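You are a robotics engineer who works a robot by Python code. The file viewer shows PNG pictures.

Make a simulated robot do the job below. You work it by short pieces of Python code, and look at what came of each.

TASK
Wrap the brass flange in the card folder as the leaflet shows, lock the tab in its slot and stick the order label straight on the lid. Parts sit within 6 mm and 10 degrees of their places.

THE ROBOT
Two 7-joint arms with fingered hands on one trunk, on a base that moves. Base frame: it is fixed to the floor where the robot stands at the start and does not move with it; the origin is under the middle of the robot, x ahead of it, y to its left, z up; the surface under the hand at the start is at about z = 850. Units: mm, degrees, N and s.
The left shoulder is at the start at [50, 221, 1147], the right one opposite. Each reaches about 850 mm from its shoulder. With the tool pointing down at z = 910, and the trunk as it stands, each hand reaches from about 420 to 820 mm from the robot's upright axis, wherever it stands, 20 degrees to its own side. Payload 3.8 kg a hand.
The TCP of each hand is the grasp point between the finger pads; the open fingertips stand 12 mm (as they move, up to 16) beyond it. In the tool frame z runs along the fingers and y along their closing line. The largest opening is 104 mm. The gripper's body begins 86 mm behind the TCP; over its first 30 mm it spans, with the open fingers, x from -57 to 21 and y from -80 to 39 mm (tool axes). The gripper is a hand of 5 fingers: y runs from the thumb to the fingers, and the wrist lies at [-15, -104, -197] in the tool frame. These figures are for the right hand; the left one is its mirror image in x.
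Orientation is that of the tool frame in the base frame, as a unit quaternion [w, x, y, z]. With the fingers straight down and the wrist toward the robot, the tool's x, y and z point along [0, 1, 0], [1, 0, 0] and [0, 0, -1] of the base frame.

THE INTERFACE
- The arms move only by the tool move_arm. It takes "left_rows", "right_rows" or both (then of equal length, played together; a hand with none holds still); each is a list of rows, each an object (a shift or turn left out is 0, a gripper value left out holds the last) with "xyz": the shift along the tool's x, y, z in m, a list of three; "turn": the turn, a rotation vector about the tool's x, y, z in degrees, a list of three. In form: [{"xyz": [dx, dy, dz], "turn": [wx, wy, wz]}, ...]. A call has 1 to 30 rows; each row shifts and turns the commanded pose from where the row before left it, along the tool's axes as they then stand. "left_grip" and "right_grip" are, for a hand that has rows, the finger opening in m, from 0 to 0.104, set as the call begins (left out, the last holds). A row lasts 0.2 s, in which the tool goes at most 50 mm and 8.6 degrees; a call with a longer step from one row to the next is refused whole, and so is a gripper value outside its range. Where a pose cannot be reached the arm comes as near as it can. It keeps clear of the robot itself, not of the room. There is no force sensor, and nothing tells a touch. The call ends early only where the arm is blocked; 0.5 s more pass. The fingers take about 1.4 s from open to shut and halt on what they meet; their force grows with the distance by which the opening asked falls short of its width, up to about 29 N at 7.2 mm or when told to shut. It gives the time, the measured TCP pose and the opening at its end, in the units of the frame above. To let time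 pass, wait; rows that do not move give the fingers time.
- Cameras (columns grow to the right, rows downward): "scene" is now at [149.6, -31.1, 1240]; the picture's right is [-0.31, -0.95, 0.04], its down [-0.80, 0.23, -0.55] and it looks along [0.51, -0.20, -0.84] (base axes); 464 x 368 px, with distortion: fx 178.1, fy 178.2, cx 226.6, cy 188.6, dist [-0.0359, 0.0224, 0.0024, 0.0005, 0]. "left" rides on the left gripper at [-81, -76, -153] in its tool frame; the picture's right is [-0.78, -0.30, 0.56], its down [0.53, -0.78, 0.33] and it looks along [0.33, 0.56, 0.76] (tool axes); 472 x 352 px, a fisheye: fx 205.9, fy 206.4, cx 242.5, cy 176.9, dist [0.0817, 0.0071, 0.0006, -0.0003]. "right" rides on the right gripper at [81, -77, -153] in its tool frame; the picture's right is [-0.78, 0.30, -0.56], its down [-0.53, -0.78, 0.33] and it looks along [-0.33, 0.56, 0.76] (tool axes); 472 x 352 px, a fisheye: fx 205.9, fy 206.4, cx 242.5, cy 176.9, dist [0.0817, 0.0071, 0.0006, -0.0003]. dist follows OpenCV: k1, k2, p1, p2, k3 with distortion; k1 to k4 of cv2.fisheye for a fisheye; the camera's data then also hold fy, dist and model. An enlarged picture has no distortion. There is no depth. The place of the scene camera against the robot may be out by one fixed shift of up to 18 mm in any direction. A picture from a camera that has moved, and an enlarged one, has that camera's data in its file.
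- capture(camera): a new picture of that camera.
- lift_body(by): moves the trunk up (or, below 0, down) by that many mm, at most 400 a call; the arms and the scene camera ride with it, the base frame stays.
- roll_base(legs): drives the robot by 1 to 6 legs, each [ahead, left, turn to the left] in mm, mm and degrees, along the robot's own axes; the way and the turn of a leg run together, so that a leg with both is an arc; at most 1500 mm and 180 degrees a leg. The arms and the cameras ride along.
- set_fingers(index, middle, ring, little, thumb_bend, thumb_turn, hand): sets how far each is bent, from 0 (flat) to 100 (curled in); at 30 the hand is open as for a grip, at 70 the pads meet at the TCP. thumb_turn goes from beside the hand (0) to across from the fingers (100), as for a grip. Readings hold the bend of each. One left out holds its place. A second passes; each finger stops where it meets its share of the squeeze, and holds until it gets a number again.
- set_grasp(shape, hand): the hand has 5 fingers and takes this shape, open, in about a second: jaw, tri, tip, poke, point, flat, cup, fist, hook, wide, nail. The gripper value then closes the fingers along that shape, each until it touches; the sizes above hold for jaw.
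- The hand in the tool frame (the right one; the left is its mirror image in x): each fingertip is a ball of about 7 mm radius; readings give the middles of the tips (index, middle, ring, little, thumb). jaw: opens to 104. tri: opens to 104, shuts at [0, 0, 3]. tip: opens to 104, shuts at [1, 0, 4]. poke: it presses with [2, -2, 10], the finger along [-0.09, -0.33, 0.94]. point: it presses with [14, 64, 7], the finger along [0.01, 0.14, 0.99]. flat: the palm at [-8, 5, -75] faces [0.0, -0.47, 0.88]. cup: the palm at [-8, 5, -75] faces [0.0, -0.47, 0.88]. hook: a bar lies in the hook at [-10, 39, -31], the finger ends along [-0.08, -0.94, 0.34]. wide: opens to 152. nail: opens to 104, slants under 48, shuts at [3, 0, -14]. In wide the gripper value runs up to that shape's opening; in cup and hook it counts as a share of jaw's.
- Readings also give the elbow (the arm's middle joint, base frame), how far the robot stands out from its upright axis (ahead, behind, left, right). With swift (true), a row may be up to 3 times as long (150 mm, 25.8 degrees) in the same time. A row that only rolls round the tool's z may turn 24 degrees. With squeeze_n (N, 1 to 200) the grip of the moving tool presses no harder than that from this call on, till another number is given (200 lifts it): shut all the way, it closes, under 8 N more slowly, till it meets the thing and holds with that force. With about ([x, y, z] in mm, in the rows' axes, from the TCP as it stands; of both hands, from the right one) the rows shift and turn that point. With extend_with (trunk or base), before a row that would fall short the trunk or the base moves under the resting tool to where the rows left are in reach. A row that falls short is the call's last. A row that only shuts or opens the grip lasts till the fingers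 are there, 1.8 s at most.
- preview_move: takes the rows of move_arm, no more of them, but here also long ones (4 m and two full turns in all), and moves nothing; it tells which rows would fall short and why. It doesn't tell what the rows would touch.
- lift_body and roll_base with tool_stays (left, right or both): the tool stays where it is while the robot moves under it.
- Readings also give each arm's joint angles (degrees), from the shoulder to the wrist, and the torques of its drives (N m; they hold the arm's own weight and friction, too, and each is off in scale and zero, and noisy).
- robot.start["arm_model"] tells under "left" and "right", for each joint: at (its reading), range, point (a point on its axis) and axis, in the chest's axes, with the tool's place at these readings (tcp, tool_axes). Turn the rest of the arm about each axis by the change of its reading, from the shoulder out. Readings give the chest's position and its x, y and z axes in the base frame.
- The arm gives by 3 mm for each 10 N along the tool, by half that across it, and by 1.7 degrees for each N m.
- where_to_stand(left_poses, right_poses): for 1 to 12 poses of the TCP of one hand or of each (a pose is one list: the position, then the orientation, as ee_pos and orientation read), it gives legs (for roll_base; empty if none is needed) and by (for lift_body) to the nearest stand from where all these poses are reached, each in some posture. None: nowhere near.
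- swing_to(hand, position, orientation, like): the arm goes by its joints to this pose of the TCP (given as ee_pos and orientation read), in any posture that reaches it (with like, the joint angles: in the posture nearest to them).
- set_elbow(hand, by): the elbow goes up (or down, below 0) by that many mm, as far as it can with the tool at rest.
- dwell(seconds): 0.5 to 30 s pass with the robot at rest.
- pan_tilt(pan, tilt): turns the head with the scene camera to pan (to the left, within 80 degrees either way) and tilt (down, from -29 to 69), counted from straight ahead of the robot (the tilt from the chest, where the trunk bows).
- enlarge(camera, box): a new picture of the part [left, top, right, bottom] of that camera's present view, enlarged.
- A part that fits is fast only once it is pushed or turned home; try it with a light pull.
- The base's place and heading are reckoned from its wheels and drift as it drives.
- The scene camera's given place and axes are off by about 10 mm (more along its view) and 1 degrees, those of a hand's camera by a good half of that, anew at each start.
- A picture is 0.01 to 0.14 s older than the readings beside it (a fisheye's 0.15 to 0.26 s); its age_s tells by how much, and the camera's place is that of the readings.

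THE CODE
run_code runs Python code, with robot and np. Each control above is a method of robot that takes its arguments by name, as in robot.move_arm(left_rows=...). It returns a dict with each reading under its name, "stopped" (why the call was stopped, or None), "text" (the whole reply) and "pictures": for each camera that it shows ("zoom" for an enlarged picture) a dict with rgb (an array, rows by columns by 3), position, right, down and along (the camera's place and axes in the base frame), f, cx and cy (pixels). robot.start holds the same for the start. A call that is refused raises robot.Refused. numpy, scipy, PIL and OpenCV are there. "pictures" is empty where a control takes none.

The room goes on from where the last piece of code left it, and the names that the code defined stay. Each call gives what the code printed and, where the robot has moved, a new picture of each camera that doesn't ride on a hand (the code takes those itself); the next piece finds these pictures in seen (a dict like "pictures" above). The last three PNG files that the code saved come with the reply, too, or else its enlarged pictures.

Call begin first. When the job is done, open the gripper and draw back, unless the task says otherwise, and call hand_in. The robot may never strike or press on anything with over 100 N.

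Request:
begin()

```text
The code runs in /workdir/runs/start0.
clock: 0.0
left_ee_pos: [591.6, -30.1, 1089.1]
left_orientation: [0.0, 0.707, 0.707, 0.001]
left_finger_gap: 103.4
left_shape: jaw
left_bend: [30.0, 30.0, 30.0, 30.0, 30.0, 97.0]
left_fingertips: [[-6.0, 58.3, 3.0], [11.1, 59.0, 3.2], [27.0, 59.7, 1.2], [42.8, 57.2, -19.6], [0.1, -58.5, 1.8]]
left_joint angles: [108.7, 14.2, -80.5, 79.1, -115.6, 87.6, -116.8]
left_joint torques: [24.73, -0.49, 6.52, -0.28, -0.9, -0.36, -0.1]
left_elbow: [334.6, 264.7, 1204.9]
right_ee_pos: [345.9, -434.7, 1157.8]
right_orientation: [-0.001, 0.707, 0.707, -0.001]
right_finger_gap: 103.7
right_shape: jaw
right_bend: [30.0, 30.0, 30.0, 30.0, 30.0, 97.0]
right_fingertips: [[4.8, 58.2, 2.7], [-11.5, 59.2, 3.9], [-28.0, 59.8, 0.2], [-43.3, 57.4, -18.5], [0.3, -58.7, 1.9]]
right_joint angles: [19.5, 69.5, 46.0, 119.8, 82.2, -115.2, 15.7]
right_joint torques: [5.52, 12.73, 4.9, -0.16, -0.33, 0.69, -0.24]
right_elbow: [86.9, -505.9, 1070.3]
trunk travel left (down, up): [-225.0, 231.0]
robot x, y, heading: [0.0, -1.4, 0.2]
stands out: [668.0, 316.0, 334.0, 569.0]
chest position: [11.7, -0.6, 1152.5]
chest axes: [[0.99, 0.0, -0.1411], [0.0, 1.0, 0.0001], [0.1411, -0.0001, 0.99]]
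head pan, tilt: [-18.1, 49.0]
at 0 s; pictures: scene
```

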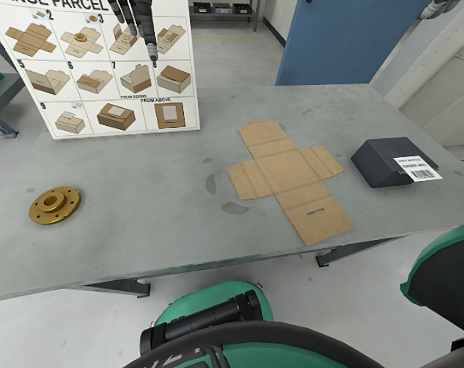

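```python
print(robot.start.keys())
print(robot.start["arm_model"])
from PIL import Image
def save(p,name,scale=1):
    im=Image.fromarray(p['rgb'])
    if scale!=1: im=im.resize((int(im.width*scale),int(im.height*scale)),Image.LANCZOS)
    im.save(name)
r=robot.enlarge(camera='scene',box=[0,0,210,145]); print(r['text']); save(r['pictures']['zoom'],'a.png')
r=robot.enlarge(camera='scene',box=[210,110,370,255]); save(r['pictures']['zoom'],'b.png')
r=robot.enlarge(camera='scene',box=[340,120,460,200]); save(r['pictures']['zoom'],'c.png')
print({k:v for k,v in r['pictures']['zoom'].items() if k!='rgb'}, r['pictures']['zoom']['rgb'].shape)
```

```text
dict_keys(['stopped', 'text', 'clock', 'left_ee_pos', 'left_orientation', 'left_finger_gap', 'left_shape', 'left_bend', 'left_fingertips', 'left_joint angles', 'left_joint torques', 'left_elbow', 'right_ee_pos', 'right_orientation', 'right_finger_gap', 'right_shape', 'right_bend', 'right_fingertips', 'right_joint angles', 'right_joint torques', 'right_elbow', 'trunk travel left (down, up)', 'robot x, y, heading', 'stands out', 'chest position', 'chest axes', 'head pan, tilt', 'pictures', 'arm_model'])
{'left': {'at': [108.66, 14.23, -80.45, 79.1, -115.58, 87.61, -116.76], 'range': [[-66.0, 170.0], [-23.0, 147.0], [-147.0, 147.0], [2.0, 144.0], [-164.0, 164.0], [-115.0, 115.0], [-172.0, 172.0]], 'point': [[39.7, 152.2, 0.2], [39.7, 221.2, 0.2], [120.1, 242.8, 27.4], [313.1, 264.7, 97.8], [375.2, 183.6, 135.9], [452.6, -15.4, 200.4], [491.5, -15.4, 161.6]], 'axis': [[0.0, -1.0, 0.0001], [-0.3202, 0.0001, 0.9473], [-0.9183, -0.2458, -0.3104], [0.3544, -0.1609, -0.9211], [-0.347, 0.8921, -0.2894], [0.6302, 0.4503, 0.6325], [-0.7085, 0.0001, 0.7057]], 'slides': [False, False, False, False, False, False, False], 'tcp': [583.8, -30.4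, 19.9], 'tool_axes': [[0.0, 1.0, -0.0001], [0.99, 0.0, 0.1411], [0.1411, -0.0001, -0.99]]}, 'right': {'at': [19.49, 69.47, 46.04, 119.75, 82.24, -115.17, 15.72], 'range': [[-66.0, 170.0], [-23.0, 147.0], [-147.0, 147.0], [2.0, 144.0], [-164.0, 164.0], [-115.0, 115.0], [-172.0, 172.0]], 'point': [[39.7, -151.9, 0.2], [39.7, -221.0, 0.3], [49.9, -303.0, -28.7], [86.6, -501.9, -70.6], [128.9, -503.9, 29.9], [199.0, -449.1, 234.4], [238.0, -449.1, 195.5]], 'axis': [[0.0, -1.0, 0.0001], [-0.9426, 0.0, -0.3339], [0.1171, -0.9365, -0.3304], [-0.8956, -0.2434, 0.3725], [0.3145, 0.2457, 0.9169], [0.1909, -0.9625, 0.1925], [0.7078, -0.0008, -0.7064]], 'slides': [False, False, False, False, False, False, False], 'tcp': [330.1, -434.3, 53.7], 'tool_axes': [[0.0005, 1.0, -0.0007], [0.9901, -0.0004, 0.1402], [0.1402, -0.0008, -0.9901]]}}
2.21 times; it has an f, cx and cy of its own
{'position': array([ 149.6,  -31.1, 1240. ]), 'right': array([-0.3081, -0.9504,  0.0438]), 'down': array([-0.8028,  0.235 , -0.5479]), 'along': array([ 0.5104, -0.204 , -0.8354]), 'f': 703.2, 'cx': -452.3, 'cy': 302.6, 'age_s': 0.112} (374, 464, 3)
at 0 s; pictures: a.png, b.png, c.png
```

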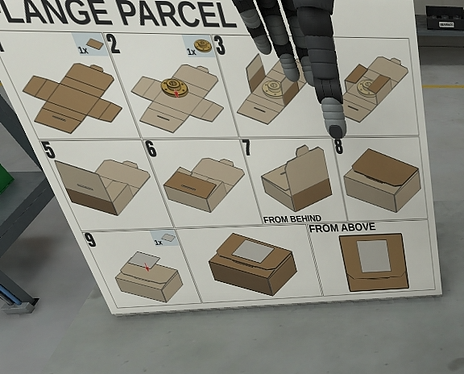

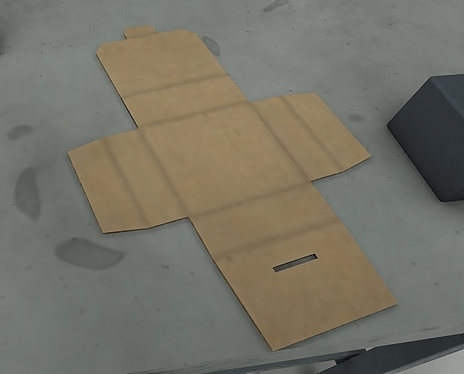

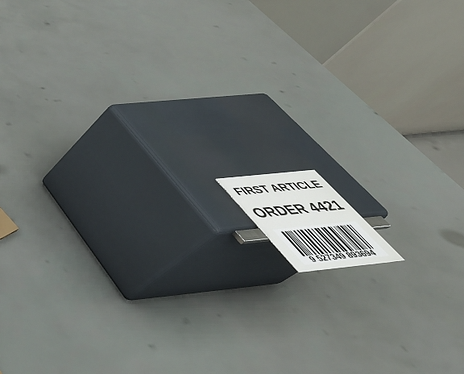

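```python
r=robot.enlarge(camera='scene',box=[0,5,110,70]); save(r['pictures']['zoom'],'a.png',2)
r=robot.enlarge(camera='scene',box=[15,50,115,110]); save(r['pictures']['zoom'],'b.png',2)
r=robot.enlarge(camera='scene',box=[105,50,200,135]); save(r['pictures']['zoom'],'c.png',2)
```

```text
at 0 s; pictures: a.png, b.png, c.png
```

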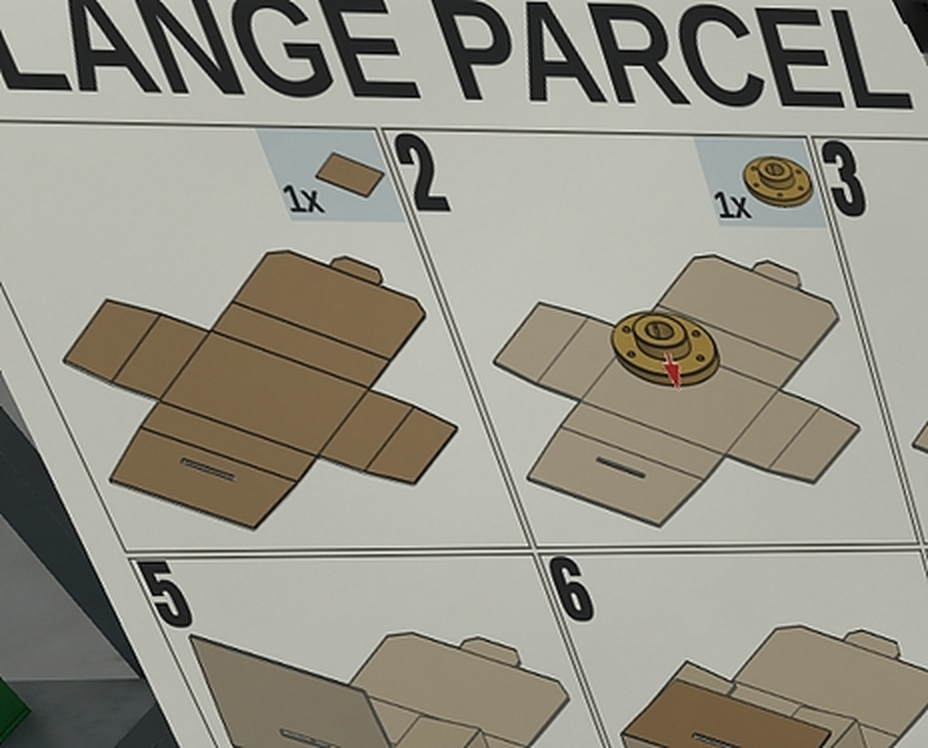

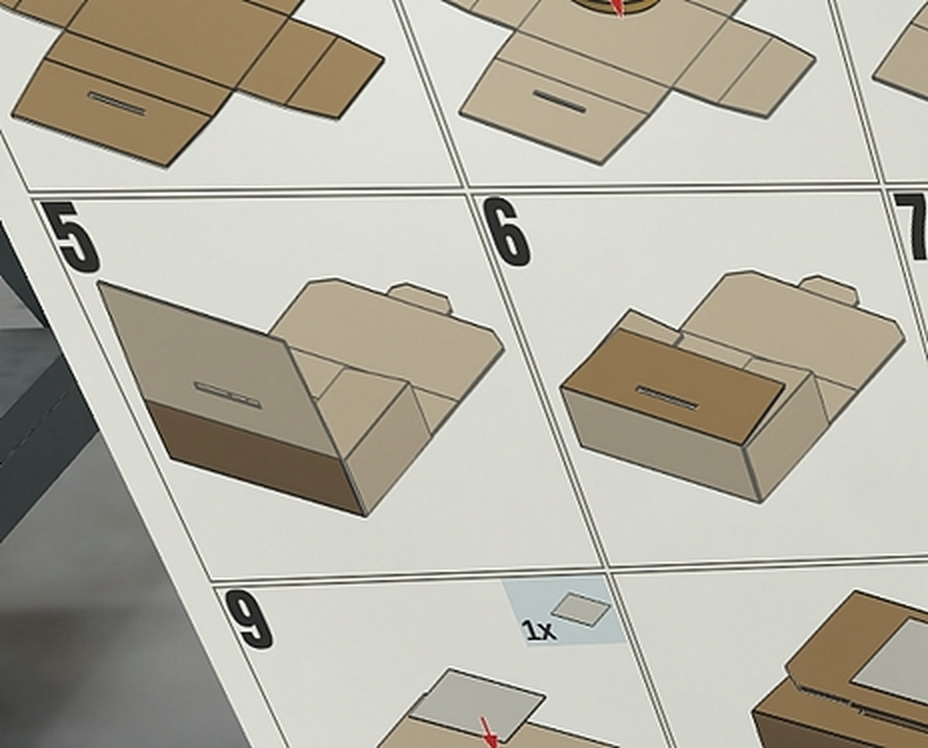

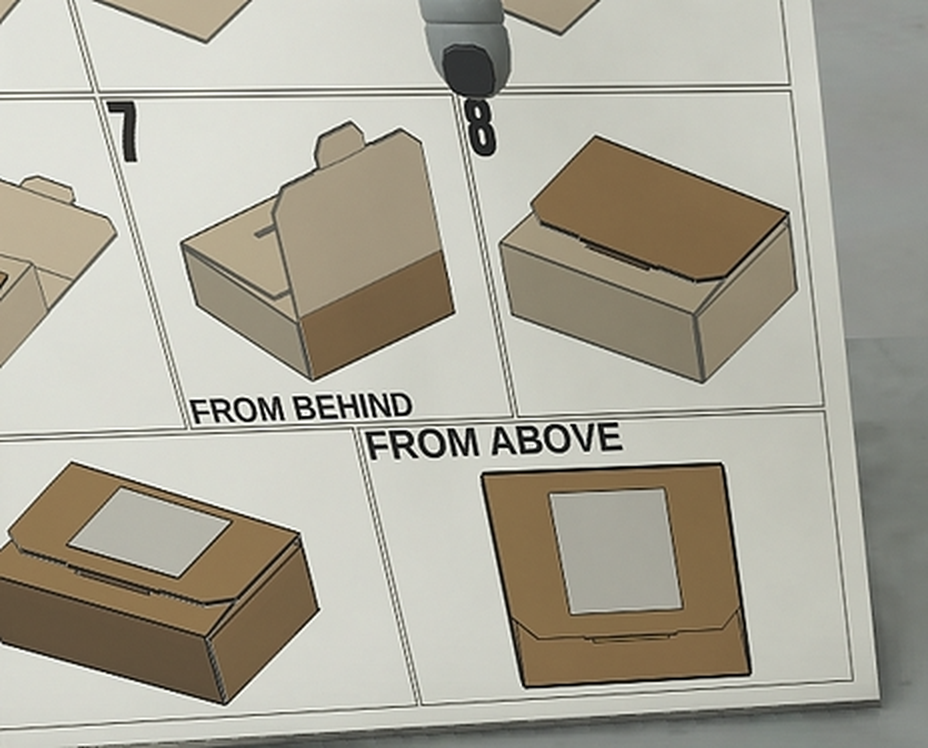

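```python
r=robot.capture(camera='left'); print(r['text']); save(r['pictures']['left'],'a.png',2); print({k:v for k,v in r['pictures']['left'].items() if k!='rgb'})
r=robot.capture(camera='right'); save(r['pictures']['right'],'b.png',2)
r=robot.capture(camera='scene'); save(r['pictures']['scene'],'c.png',2);print({k:v for k,v in r['pictures']['scene'].items() if k!='rgb'})
```

```text
taken
{'position': array([ 516. , -111.8, 1242.5]), 'right': array([-0.2959, -0.7765, -0.5563]), 'down': array([-0.7766,  0.5347, -0.333 ]), 'along': array([ 0.556 ,  0.3335, -0.7613]), 'f': 205.9, 'cx': 242.5, 'cy': 176.9, 'fy': 206.4, 'dist': array([ 0.0817,  0.0071,  0.0006, -0.0003]), 'model': 'fisheye', 'age_s': 0.248}
{'position': array([ 149.6,  -31.1, 1240. ]), 'right': array([-0.3081, -0.9504,  0.0438]), 'down': array([-0.8028,  0.235 , -0.5479]), 'along': array([ 0.5104, -0.204 , -0.8354]), 'f': 178.1, 'cx': 226.6, 'cy': 188.6, 'fy': 178.2, 'dist': array([-0.0359,  0.0224,  0.0024,  0.0005,  0.    ]), 'model': 'radial', 'age_s': 0.112}
at 0 s; pictures: a.png, b.png, c.png
```

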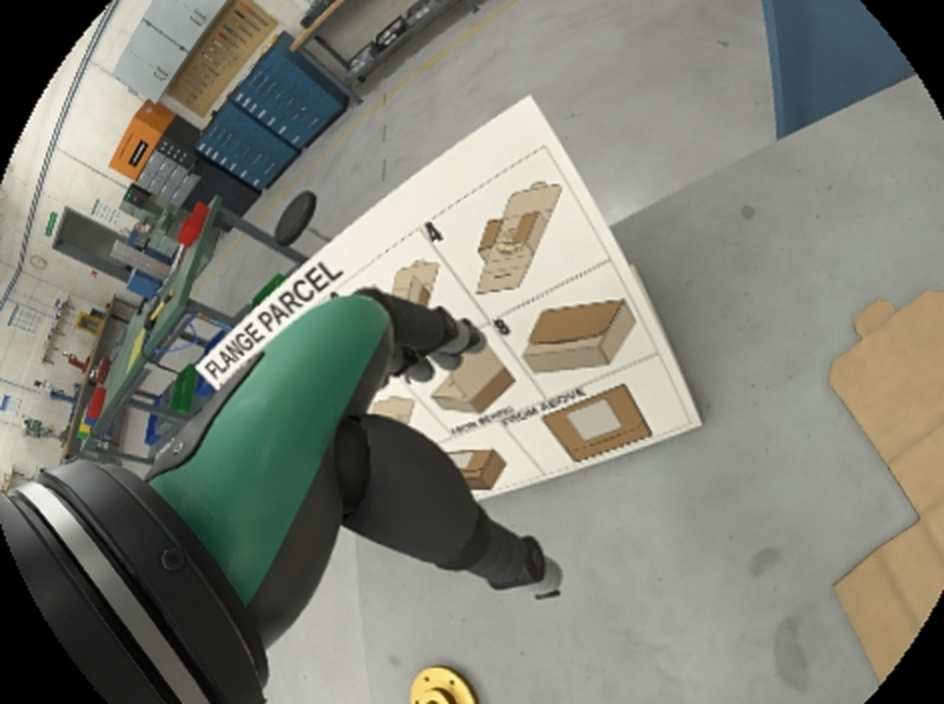

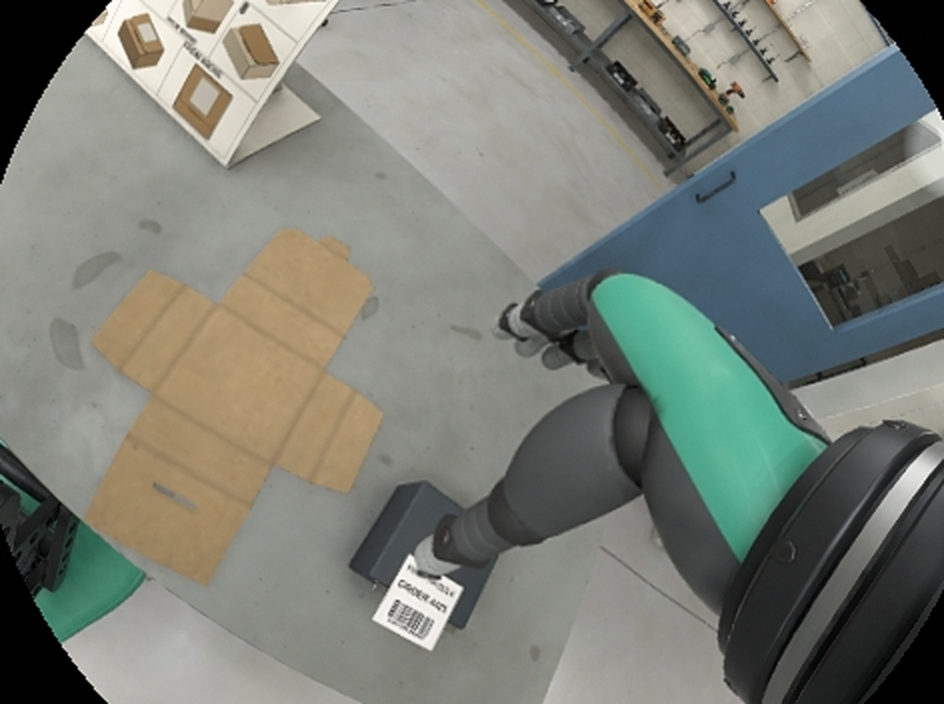

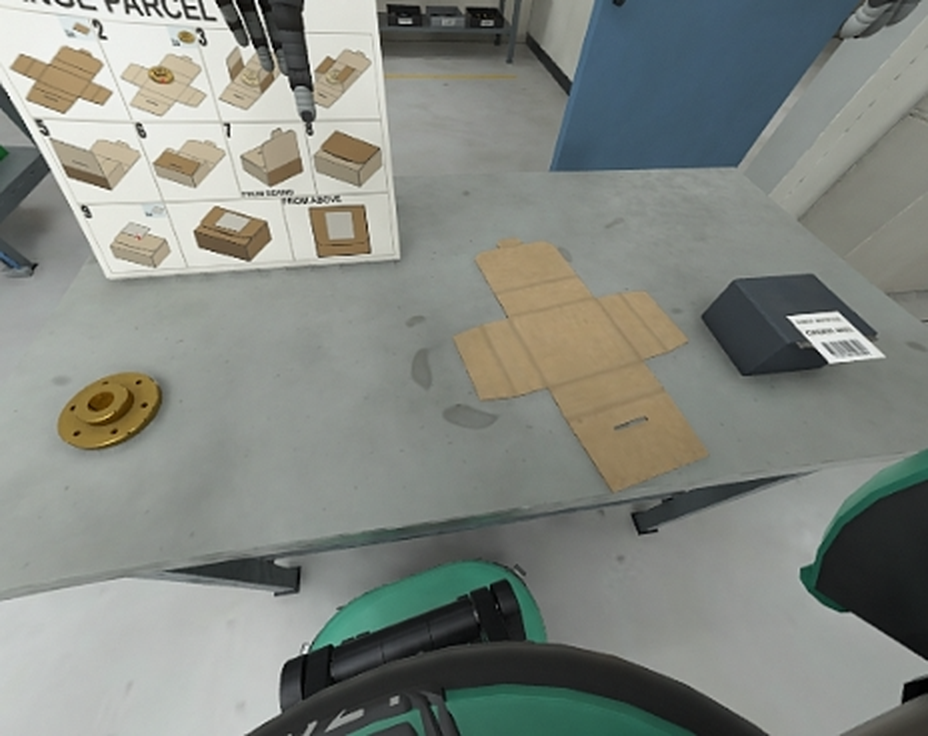

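```python
import cv2, json
from scipy.spatial.transform import Rotation as Rot
from PIL import ImageDraw
np.set_printoptions(precision=1,suppress=True,linewidth=160)
def camR(p): 
    M=np.array([p['right'],p['down'],p['along']],float)
    u,s,vt=np.linalg.svd(M); return u@vt
def proj(p,P):
    P=np.atleast_2d(np.array(P,float)); c=(P-p['position'])@camR(p).T
    f=p['f']; fy=p.get('fy',f); m=p.get('model',None)
    if m=='fisheye':
        r=np.hypot(c[:,0],c[:,1]); th=np.arctan2(r,c[:,2]); k=p['dist']
        td=th*(1+k[0]*th**2+k[1]*th**4+k[2]*th**6+k[3]*th**8)
        s=td/np.maximum(r,1e-9); x=c[:,0]*s; y=c[:,1]*s
    else:
        z=np.where(c[:,2]>1e-6,c[:,2],np.nan)
        x=c[:,0]/z; y=c[:,1]/z
        if m is not None:
            k=p['dist']; r2=x*x+y*y; rad=1+k[0]*r2+k[1]*r2**2+k[4]*r2**3
            x,y=x*rad+2*k[2]*x*y+k[3]*(r2+2*x*x), y*rad+k[2]*(r2+2*y*y)+2*k[3]*x*y
    return np.stack([f*x+p['cx'],fy*y+p['cy']],1)
def ray(p,uv):
    uv=np.atleast_2d(np.array(uv,float)); f=p['f']; fy=p.get('fy',f); m=p.get('model',None)
    x=(uv[:,0]-p['cx'])/f; y=(uv[:,1]-p['cy'])/fy
    if m=='fisheye':
        td=np.hypot(x,y); th=td.copy(); k=p['dist']
        for i in range(20):
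            g=th*(1+k[0]*th**2+k[1]*th**4+k[2]*th**6+k[3]*th**8)-td
            th-=g/(1+3*k[0]*th**2+5*k[1]*th**4+7*k[2]*th**6+9*k[3]*th**8)
        s=np.sin(th)/np.maximum(td,1e-9); d=np.stack([x*s,y*s,np.cos(th)],1)
    else:
        if m is not None:
            K=np.array([[f,0,p['cx']],[0,fy,p['cy']],[0,0,1]])
            u=cv2.undistortPointsIter(uv.reshape(-1,1,2),K,np.array(p['dist'],float),None,None,(3,50,1e-8)).reshape(-1,2); x,y=u[:,0],u[:,1]
        d=np.stack([x,y,np.ones_like(x)],1); d/=np.linalg.norm(d,axis=1)[:,None]
    return d@camR(p)
def onz(p,uv,z):
    d=ray(p,uv); t=(z-p['position'][2])/d[:,2]; return p['position']+d*t[:,None]
def tri(obs):
    A=np.zeros((3,3)); b=np.zeros(3); L=[]
    for p,uv in obs:
        d=ray(p,uv)[0]; M=np.eye(3)-np.outer(d,d); A+=M; b+=M@p['position']; L.append((M,p['position']))
    X=np.linalg.solve(A,b); return X,[round(float(np.linalg.norm(M@(X-c))),1) for M,c in L]
def ortho(p,z,x0,x1,y0,y1,s=2,name=None,grid=20):
    # picture up=+x, right=-y
    H=int((x1-x0)*s); W=int((y1-y0)*s)
    X=x1-(np.arange(H)+.5)/s; Y=y1-(np.arange(W)+.5)/s
    XX,YY=np.meshgrid(X,Y,indexing='ij')
    uv=proj(p,np.stack([XX.ravel(),YY.ravel(),np.full(XX.size,z)],1)).reshape(H,W,2).astype(np.float32)
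    uv=np.nan_to_num(uv,nan=-100)
    im=cv2.remap(p['rgb'],uv[...,0],uv[...,1],cv2.INTER_CUBIC)
    I=Image.fromarray(im)
    if grid:
        d=ImageDraw.Draw(I,'RGBA')
        for x in range(int(np.ceil(x0/grid))*grid,int(x1)+1,grid):
            d.line([(0,(x1-x)*s),(W,(x1-x)*s)],fill=(0,0,255,50)); d.text((2,(x1-x)*s),str(x),fill=(255,255,0,255))
        for y in range(int(np.ceil(y0/grid))*grid,int(y1)+1,grid):
            d.line([((y1-y)*s,0),((y1-y)*s,H)],fill=(0,0,255,50)); d.text(((y1-y)*s,2),str(y),fill=(255,255,0,255))
    if name: I.save(name)
    return im
ps=robot.enlarge(camera='scene',box=[210,110,370,255])['pictures']['zoom']
pr=robot.enlarge(camera='right',box=[30,100,210,305])['pictures']['zoom']
ortho(ps,850,220,640,-440,-100,2.2,'a.png'); ortho(pr,850,220,640,-440,-100,2.2,'b.png'); save(pr,'c.png',2)
```

```text
at 0 s; pictures: a.png, b.png, c.png
```

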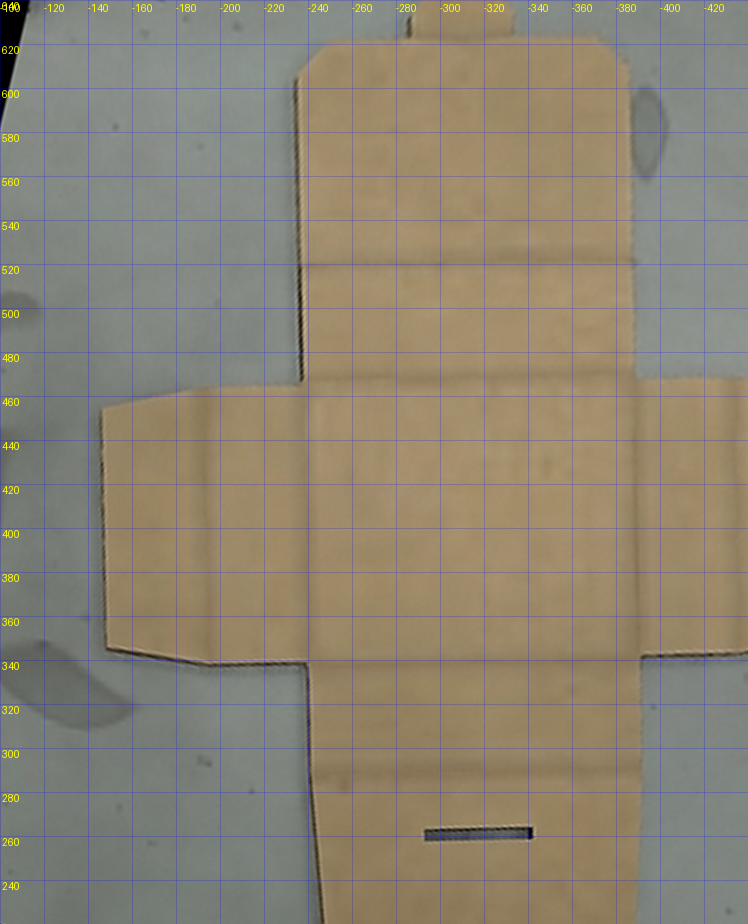

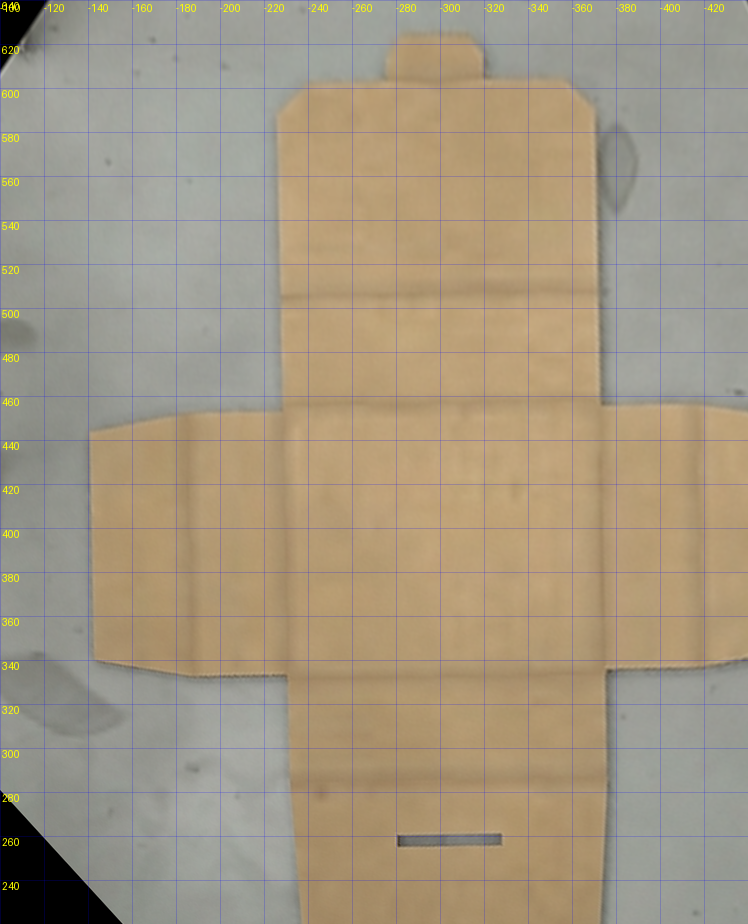

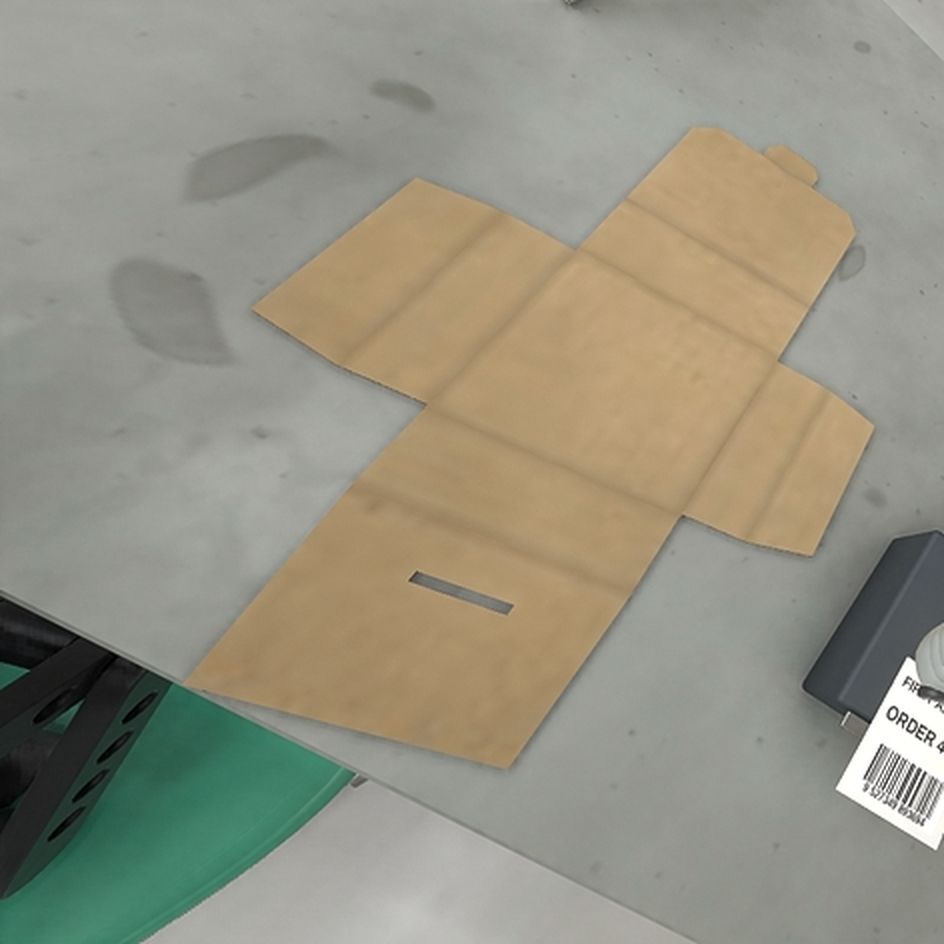

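```python
p0=robot.capture(camera='scene')['pictures']['scene']
ortho(p0,850,50,950,-900,500,0.8,'a.png',grid=50)
pr0=robot.capture(camera='right')['pictures']['right']
ortho(pr0,850,50,950,-900,500,0.8,'b.png',grid=50)
pl0=robot.capture(camera='left')['pictures']['left']
ortho(pl0,850,50,950,-900,500,0.8,'c.png',grid=50)
```

```text
at 0 s; pictures: a.png, b.png, c.png
```

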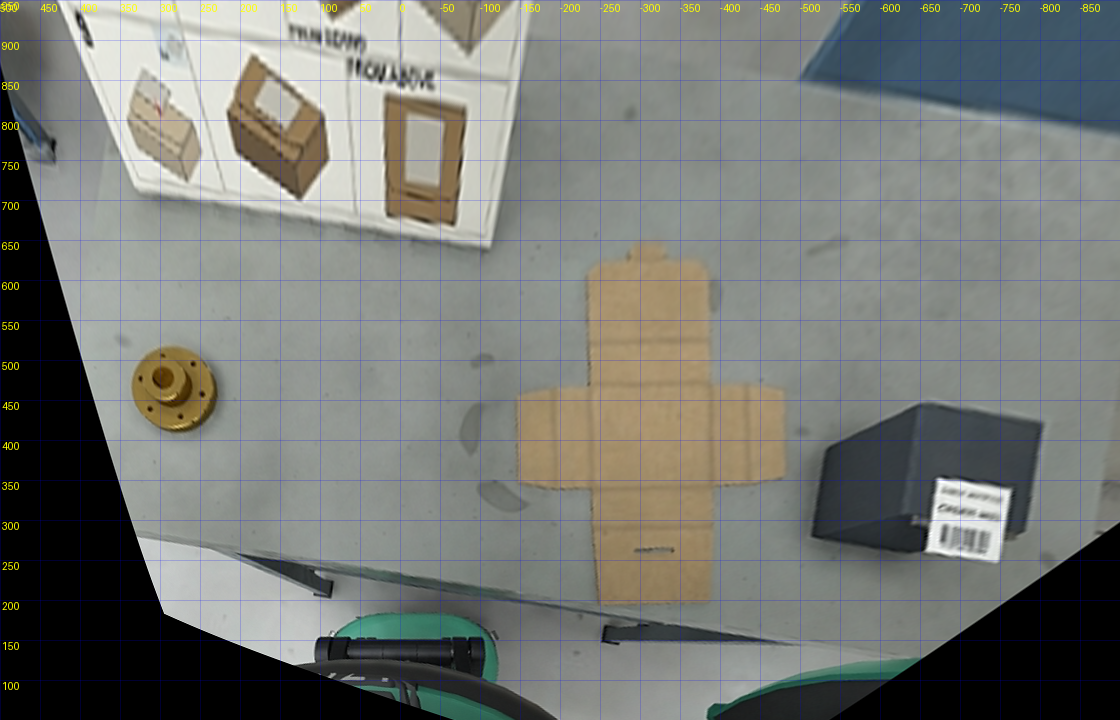

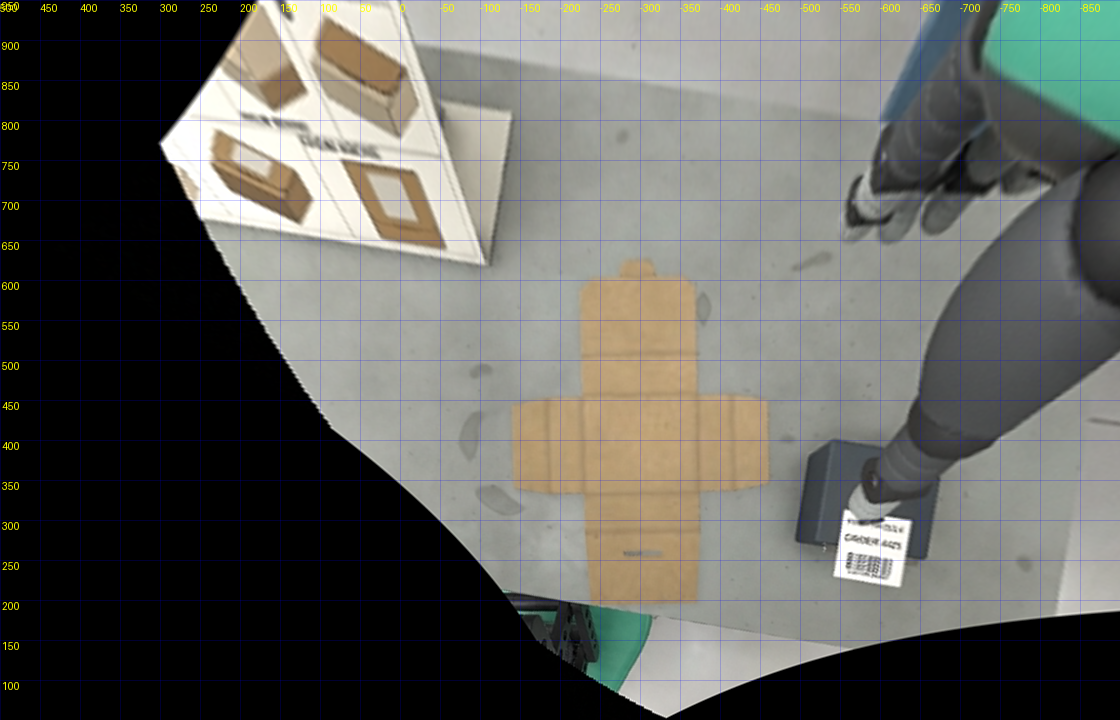

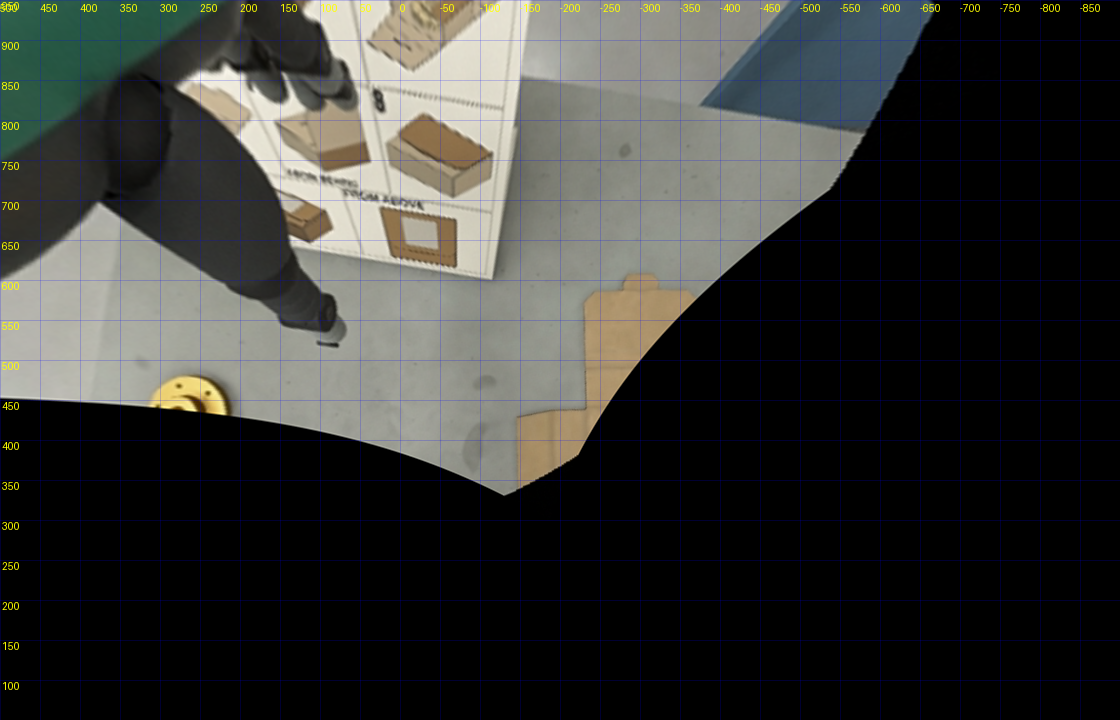

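```python
import time
S=dict(robot.start)
def upd(r):
    for k,v in r.items():
        if k not in('pictures',): S[k]=v
    return r
def q2R(q): return Rot.from_quat([q[1],q[2],q[3],q[0]]).as_matrix()
def R2q(R):
    q=Rot.from_matrix(R).as_quat(); return [float(q[3]),float(q[0]),float(q[1]),float(q[2])]
def pose(h): return np.array(S[h+'_ee_pos'],float), q2R(S[h+'_orientation'])
def Rz(a): return Rot.from_euler('z',a,degrees=True).as_matrix()
def Ry(a): return Rot.from_euler('y',a,degrees=True).as_matrix()
def Rx(a): return Rot.from_euler('x',a,degrees=True).as_matrix()
RD=np.array([[0,1,0],[1,0,0],[0,0,-1.]]).T
CMD={h:pose(h) for h in('left','right')}
def interp(P0,R0,P1,R1,step,astep,n=None):
    rv=Rot.from_matrix(R0.T@R1).as_rotvec()
    if n is None: n=max(1,int(np.ceil(np.linalg.norm(P1-P0)/step)),int(np.ceil(np.degrees(np.linalg.norm(rv))/astep)))
    return [(P0+(P1-P0)*(i+1)/n, R0@Rot.from_rotvec(rv*(i+1)/n).as_matrix()) for i in range(n)]
def torows(P,R,path):
    rows=[]
    for P1,R1 in path:
        rows.append({'xyz':[float(v) for v in R.T@(P1-P)/1000],'turn':[float(v) for v in Rot.from_matrix(R.T@R1).as_rotvec(degrees=True)]}); P,R=P1,R1
    return rows
def err(h):
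    P,R=pose(h); return P-CMD[h][0], Rot.from_matrix(R@CMD[h][1].T).as_rotvec(degrees=True)
r=robot.move_arm(left_rows=torows(*CMD['left'],interp(*CMD['left'],np.array([520,120,1100.]),RD,40,8)))
upd(r); print(r['text']); print(r['pictures'].keys())
r=robot.enlarge(camera='scene',box=[95,5,195,70]); save(r['pictures']['zoom'],'a.png',2)
```

```text
clock: 1.6
left_ee_pos: [524.3, 119.3, 1102.0]
left_orientation: [0.001, 0.707, 0.707, 0.001]
left_finger_gap: 103.7
left_shape: jaw
left_bend: [30.0, 30.0, 30.0, 30.0, 30.0, 97.0]
left_fingertips: [[-6.0, 58.3, 3.0], [11.1, 59.0, 3.2], [27.0, 59.7, 1.2], [42.8, 57.2, -19.6], [0.1, -58.5, 1.8]]
left_joint angles: [107.8, 45.4, -75.4, 109.2, -109.6, 91.0, -118.8]
left_joint torques: [21.21, -1.57, 7.03, -1.52, -0.74, -0.26, -0.01]
left_elbow: [271.1, 408.8, 1194.0]
right_ee_pos: [346.0, -434.7, 1157.4]
right_orientation: [-0.001, 0.707, 0.707, -0.001]
right_finger_gap: 103.7
right_shape: jaw
right_bend: [30.0, 30.0, 30.0, 30.0, 30.0, 97.0]
right_fingertips: [[4.8, 58.2, 2.7], [-11.5, 59.2, 3.9], [-28.0, 59.8, 0.2], [-43.3, 57.4, -18.5], [0.3, -58.7, 1.9]]
right_joint angles: [19.5, 69.4, 46.0, 119.7, 82.2, -115.1, 15.7]
right_joint torques: [5.73, 13.07, 4.91, 0.28, -0.39, 0.7, -0.24]
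right_elbow: [86.9, -505.9, 1070.3]
left joints allow a turn about the tool's z of: [40.0, -120.0]
trunk travel left (down, up): [-225.0, 231.0]
robot x, y, heading: [0.0, -1.4, 0.2]
stands out: [600.0, 316.0, 479.0, 569.0]
chest position: [11.6, -0.5, 1152.5]
chest axes: [[0.99, -0.0001, -0.141], [0.0001, 1.0, 0.0], [0.141, 0.0, 0.99]]
head pan, tilt: [-18.1, 49.0]
dict_keys([])
at 2 s; pictures: scene, a.png
```

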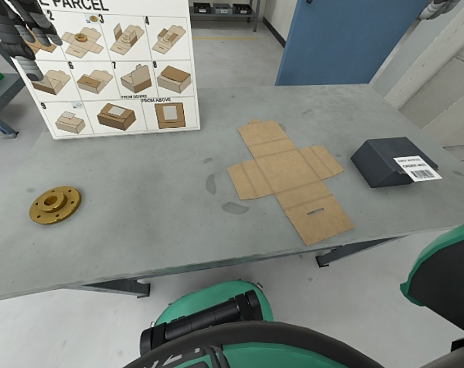

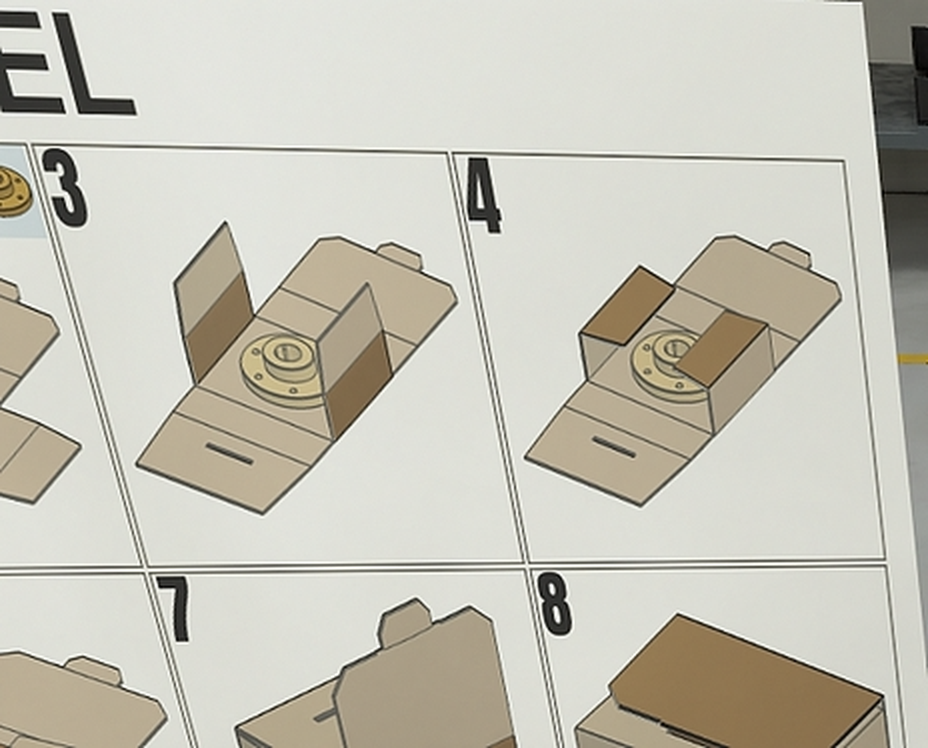

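```python
r=upd(robot.dwell(seconds=1)); print(pose('left')[0], r['left_orientation'])
r=upd(robot.move_arm(left_rows=[{'xyz':[0,0,0]}])); print(pose('left')[0], r['left_orientation'])
r=upd(robot.move_arm(left_rows=[{'xyz':[0,0,0.02]}])); print(pose('left')[0], r['left_orientation'])
r=upd(robot.dwell(seconds=1)); print(pose('left')[0], r['left_orientation'])
r=upd(robot.move_arm(left_rows=[{'xyz':[0,-0.04,0.0]}])); print(pose('left')[0], r['left_orientation'])
r=upd(robot.dwell(seconds=1)); print(pose('left')[0], r['left_orientation'])
print(robot.preview_move(left_rows=[{'xyz':[0.15,0,0.15]}])['text'])
```

```text
[ 523.8  118.9 1101.7] [0.0, 0.707, 0.707, 0.001]
[ 522.8  119.2 1100.4] [0.0, 0.707, 0.707, 0.001]
[ 523.3  119.2 1081.2] [0.0, 0.707, 0.707, 0.001]
[ 523.4  119.3 1081.6] [0.0, 0.707, 0.707, 0.001]
[ 482.   121.1 1081.6] [0.002, 0.706, 0.708, 0.0]
[ 482.4  120.8 1081.6] [0.0, 0.707, 0.707, 0.0]
every row is in reach
left fingertips at the last pose, as now bent (base frame): [[538.0, 263.0, 927.0], [539.0, 280.0, 926.0], [540.0, 297.0, 930.0], [537.0, 312.0, 949.0], [421.0, 269.0, 928.0]]
at 6 s; pictures: scene
```

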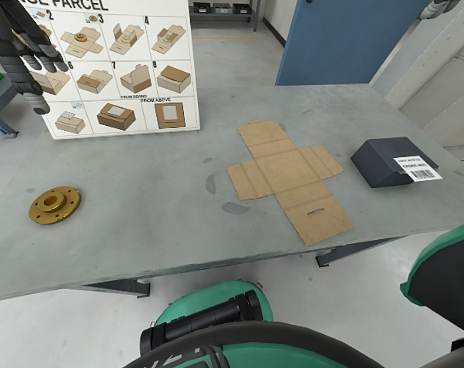

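```python
CMD['left']=(np.array([480,120,1080.]),CMD['left'][1]); CMD['left']=(CMD['left'][0],RD.copy())
def rep(h):
    P,R=pose(h); e=err(h)
    print(h,'pos',P,'err',e[0],e[1],'gap',S[h+'_finger_gap'],'q',np.array(S[h+'_joint angles']),'t',S['clock'])
def cmdpos(h):
    t=robot.preview_move(**{h+'_rows':[{'xyz':[0,0,0]}]})['text']
    import re
    m=re.search(r'\(base frame\): (\[\[.*\]\])',t); T=np.array(json.loads(m.group(1)))
    return (T-np.array(S[h+'_fingertips'])@pose(h)[1].T).mean(0)
def sync(h): CMD[h]=(cmdpos(h),pose(h)[1])
def run(paths,quiet=False,**kw):
    n=max(len(p) for p in paths.values())
    paths={h:list(p)+[p[-1]]*(n-len(p)) for h,p in paths.items()}
    for i in range(0,n,30):
        a={h+'_rows':torows(*CMD[h],p[i:i+30]) for h,p in paths.items()}
        r=upd(robot.move_arm(**a,**kw))
        for h,p in paths.items(): CMD[h]=p[i:i+30][-1]
        bad=r['stopped'] or 'short' in r['text']
        if bad:
            print('STOPPED',r['stopped'],[l for l in r['text'].split('\n') if 'short' in l or 'block' in l])
            for h in paths: sync(h)
            break
    if not quiet or bad:
        for h in paths: rep(h)
    return not bad
def mkpath(h,wps,step=35,astep=7,start=None):
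    P,R=start if start is not None else CMD[h]; path=[]
    for P1,R1 in wps:
        P1=P if P1 is None else np.array(P1,float); R1=R if R1 is None else R1
        path+=interp(P,R,P1,R1,step,astep); P,R=P1,R1
    return path
def go(h,P=None,R=None,step=35,astep=7,grip=None,quiet=False,**kw):
    if grip is not None: kw[h+'_grip']=grip/1000
    return run({h:mkpath(h,[(P,R)],step,astep)},quiet,**kw)
def prev(h,wps):
    path=[(np.array(P,float),R) for P,R in wps]
    return robot.preview_move(**{h+'_rows':torows(*CMD[h],path)})['text']
AM=robot.start['arm_model']
def chest(): return np.array(S['chest position'],float), np.array(S['chest axes'],float).T
def fk(h,q,ch=None):
    m=AM[h]; R=np.eye(3); t=np.zeros(3); pts=[];axs=[]
    for i in range(7):
        a=np.array(m['axis'][i]); a=a/np.linalg.norm(a); p=np.array(m['point'][i])
        pts.append(R@p+t); axs.append(R@a)
        Ri=Rot.from_rotvec(a*np.radians(q[i]-m['at'][i])).as_matrix()
        t=R@(p-Ri@p)+t; R=R@Ri
    P=R@np.array(m['tcp'])+t; Rt=R@np.array(m['tool_axes']).T
    c,C=ch if ch is not None else chest()
    return C@P+c, C@Rt, np.array(pts)@C.T+c, np.array(axs)@C.T
def ik(h,P,R,q0,ch=None,it=100,margin=3):
    q=np.array(q0,float); rg=np.array(AM[h]['range']); mid=rg.mean(1); half=(rg[:,1]-rg[:,0])/2
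    for k in range(it):
        p,r,pts,axs=fk(h,q,ch)
        e=np.r_[P-p,200*Rot.from_matrix(R@r.T).as_rotvec()]
        J=np.vstack([np.cross(axs,p-pts).T,200*axs.T])
        if np.linalg.norm(e)<0.3 and k>15: break
        Jp=J.T@np.linalg.inv(J@J.T+100*np.eye(6))
        dq=Jp@e+(np.eye(7)-Jp@J)@(-0.15*((q-mid)/half)**5)*(k<it-20)
        dq=np.degrees(dq); dq*=min(1,15/np.abs(dq).max())
        q=np.clip(q+dq,rg[:,0]+margin,rg[:,1]-margin)
    return q,np.linalg.norm(e)
print(fk('left',S['left_joint angles'])[0],cmdpos('left'),cmdpos('right'))
def snap(cam,box=None):
    r=robot.capture(camera=cam) if box is None else robot.enlarge(camera=cam,box=[int(v) for v in box])
    p=dict(r['pictures'][cam if box is None else 'zoom']); p['cam']=cam
    if cam!='scene': p['tool']=pose(cam)
    return p
def zoomat(cam,P,rad,full=None):
    # enlarged picture around a world point; rad in mm
    f=full or snap(cam); uv=proj(f,P)[0]; H,W=f['rgb'].shape[:2]
    d=np.linalg.norm(np.array(P)-f['position']); w=max(rad/d*f['f'],30)
    box=[max(0,uv[0]-w),max(0,uv[1]-w),min(W,uv[0]+w),min(H,uv[1]+w)]
    return snap(cam,box)
for P,R in [([470,-380,1020],RD),([520,-330,1000],Rz(35)@RD),([430,-400,1000],Rz(-20)@RD),([480,-260,1000],Ry(15)@RD)]:
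    print(prev('right',[(P,R)]))
```

```text
[ 482.5  120.6 1082. ] [ 479.9  119.2 1080.3] [ 345.6 -433.7 1159.1]
every row is in reach
right fingertips at the last pose, as now bent (base frame): [[528.0, -374.0, 1018.0], [529.0, -391.0, 1017.0], [529.0, -408.0, 1021.0], [527.0, -423.0, 1040.0], [411.0, -380.0, 1019.0]]
every row is in reach
right fingertips at the last pose, as now bent (base frame): [[564.0, -292.0, 998.0], [575.0, -305.0, 997.0], [584.0, -319.0, 1001.0], [591.0, -332.0, 1020.0], [472.0, -364.0, 999.0]]
every row is in reach
right fingertips at the last pose, as now bent (base frame): [[486.0, -414.0, 998.0], [482.0, -430.0, 997.0], [476.0, -446.0, 1001.0], [469.0, -460.0, 1020.0], [374.0, -380.0, 999.0]]
every row is in reach
right fingertips at the last pose, as now bent (base frame): [[535.0, -254.0, 983.0], [536.0, -271.0, 982.0], [537.0, -288.0, 986.0], [540.0, -303.0, 1005.0], [422.0, -260.0, 1014.0]]
at 6 s; pictures: scene
```

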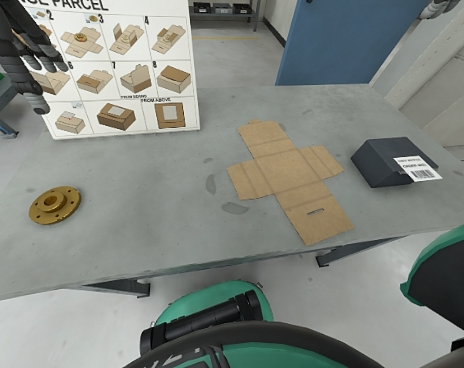

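```python
CMD['right']=(cmdpos('right'),RD.copy())
FEAT={'lf_b':(444,-141),'lf_f':(341,-143),'i_lb':(453,-228),'i_lf':(333,-231),'i_rb':(457,-373),'i_rf':(336,-376),'rf_b':(447,-460),'rf_f':(344,-462),
'lid_l':(595,-233),'lid_r':(597,-364),'tab':(614,-298),'slot':(258,-304),'ff_r':(197,-371),'st1':(490,-98),'st2':(320,-125),'st3':(780,-278),'st4':(625,-515)}
VIEWS=[]
def collect(cam,feat=FEAT,rad=50,z=851):
    if cam!='scene': upd(robot.dwell(seconds=0.6))
    f=snap(cam); H,W=f['rgb'].shape[:2]; v={'cam':cam,'full':f,'z':{}}
    for k,xy in feat.items():
        P=np.array([xy[0],xy[1],z]); uv=proj(f,P)[0]
        if not np.all(np.isfinite(uv)) or not(12<uv[0]<W-12 and 12<uv[1]<H-12): continue
        try: v['z'][k]=zoomat(cam,P,rad,f)
        except robot.Refused as e: print(k,e)
    VIEWS.append(v); return v
t=time.time()
collect('right'); collect('scene'); print(time.time()-t)
for P,R in [([470,-380,1020],RD),([520,-330,1000],Rz(35)@RD),([430,-400,1000],Rz(-20)@RD),([480,-260,1000],Ry(15)@RD)]:
    go('right',P,R); collect('right')
print(time.time()-t)
def sheet(ims,name,cols=3,scale=1):
    ims=[i['rgb'] if isinstance(i,dict) else i for i in ims]
    H=max(i.shape[0] for i in ims); W=max(i.shape[1] for i in ims); rows=(len(ims)+cols-1)//cols
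    A=np.zeros((rows*H,cols*W,3),np.uint8)
    for k,i in enumerate(ims): A[k//cols*H:k//cols*H+i.shape[0],k%cols*W:k%cols*W+i.shape[1]]=i
    I=Image.fromarray(A)
    if scale!=1: I=I.resize((int(I.width*scale),int(I.height*scale)),Image.LANCZOS)
    I.save(name)
sheet([v['full'] for v in VIEWS],'a.png')
sheet(list(VIEWS[3]['z'].values()),'b.png',4,0.7)
```

```text
15.707345247268677
right pos [ 468.8 -379.8 1017.8] err [-1.2  0.2 -2.2] [-0.2  0.3  0. ] gap 103.7 q [  7.   79.3  18.5 119.4  72.5 -77.4  26.2] t 8.5
right pos [ 520.3 -332.4  999.5] err [ 0.3 -2.4 -0.5] [0.2 0.2 0.1] gap 103.7 q [-19.6 110.6  25.1 102.1 119.5 -47.  -20.6] t 10.7
right pos [ 431.5 -402.5  999.3] err [ 1.5 -2.5 -0.7] [0.3 0.  0. ] gap 103.7 q [ 28.1 121.9 -24.4 128.6  80.2 -47.1  60.2] t 13.3
right pos [ 478.8 -261.5  999.4] err [-1.2 -1.5 -0.6] [-0.1 -0.3  0.1] gap 103.7 q [-17.7 128.9  24.9 114.  104.2 -54.1  43.4] t 15.6
52.982332944869995
at 16 s; pictures: scene, a.png, b.png
```

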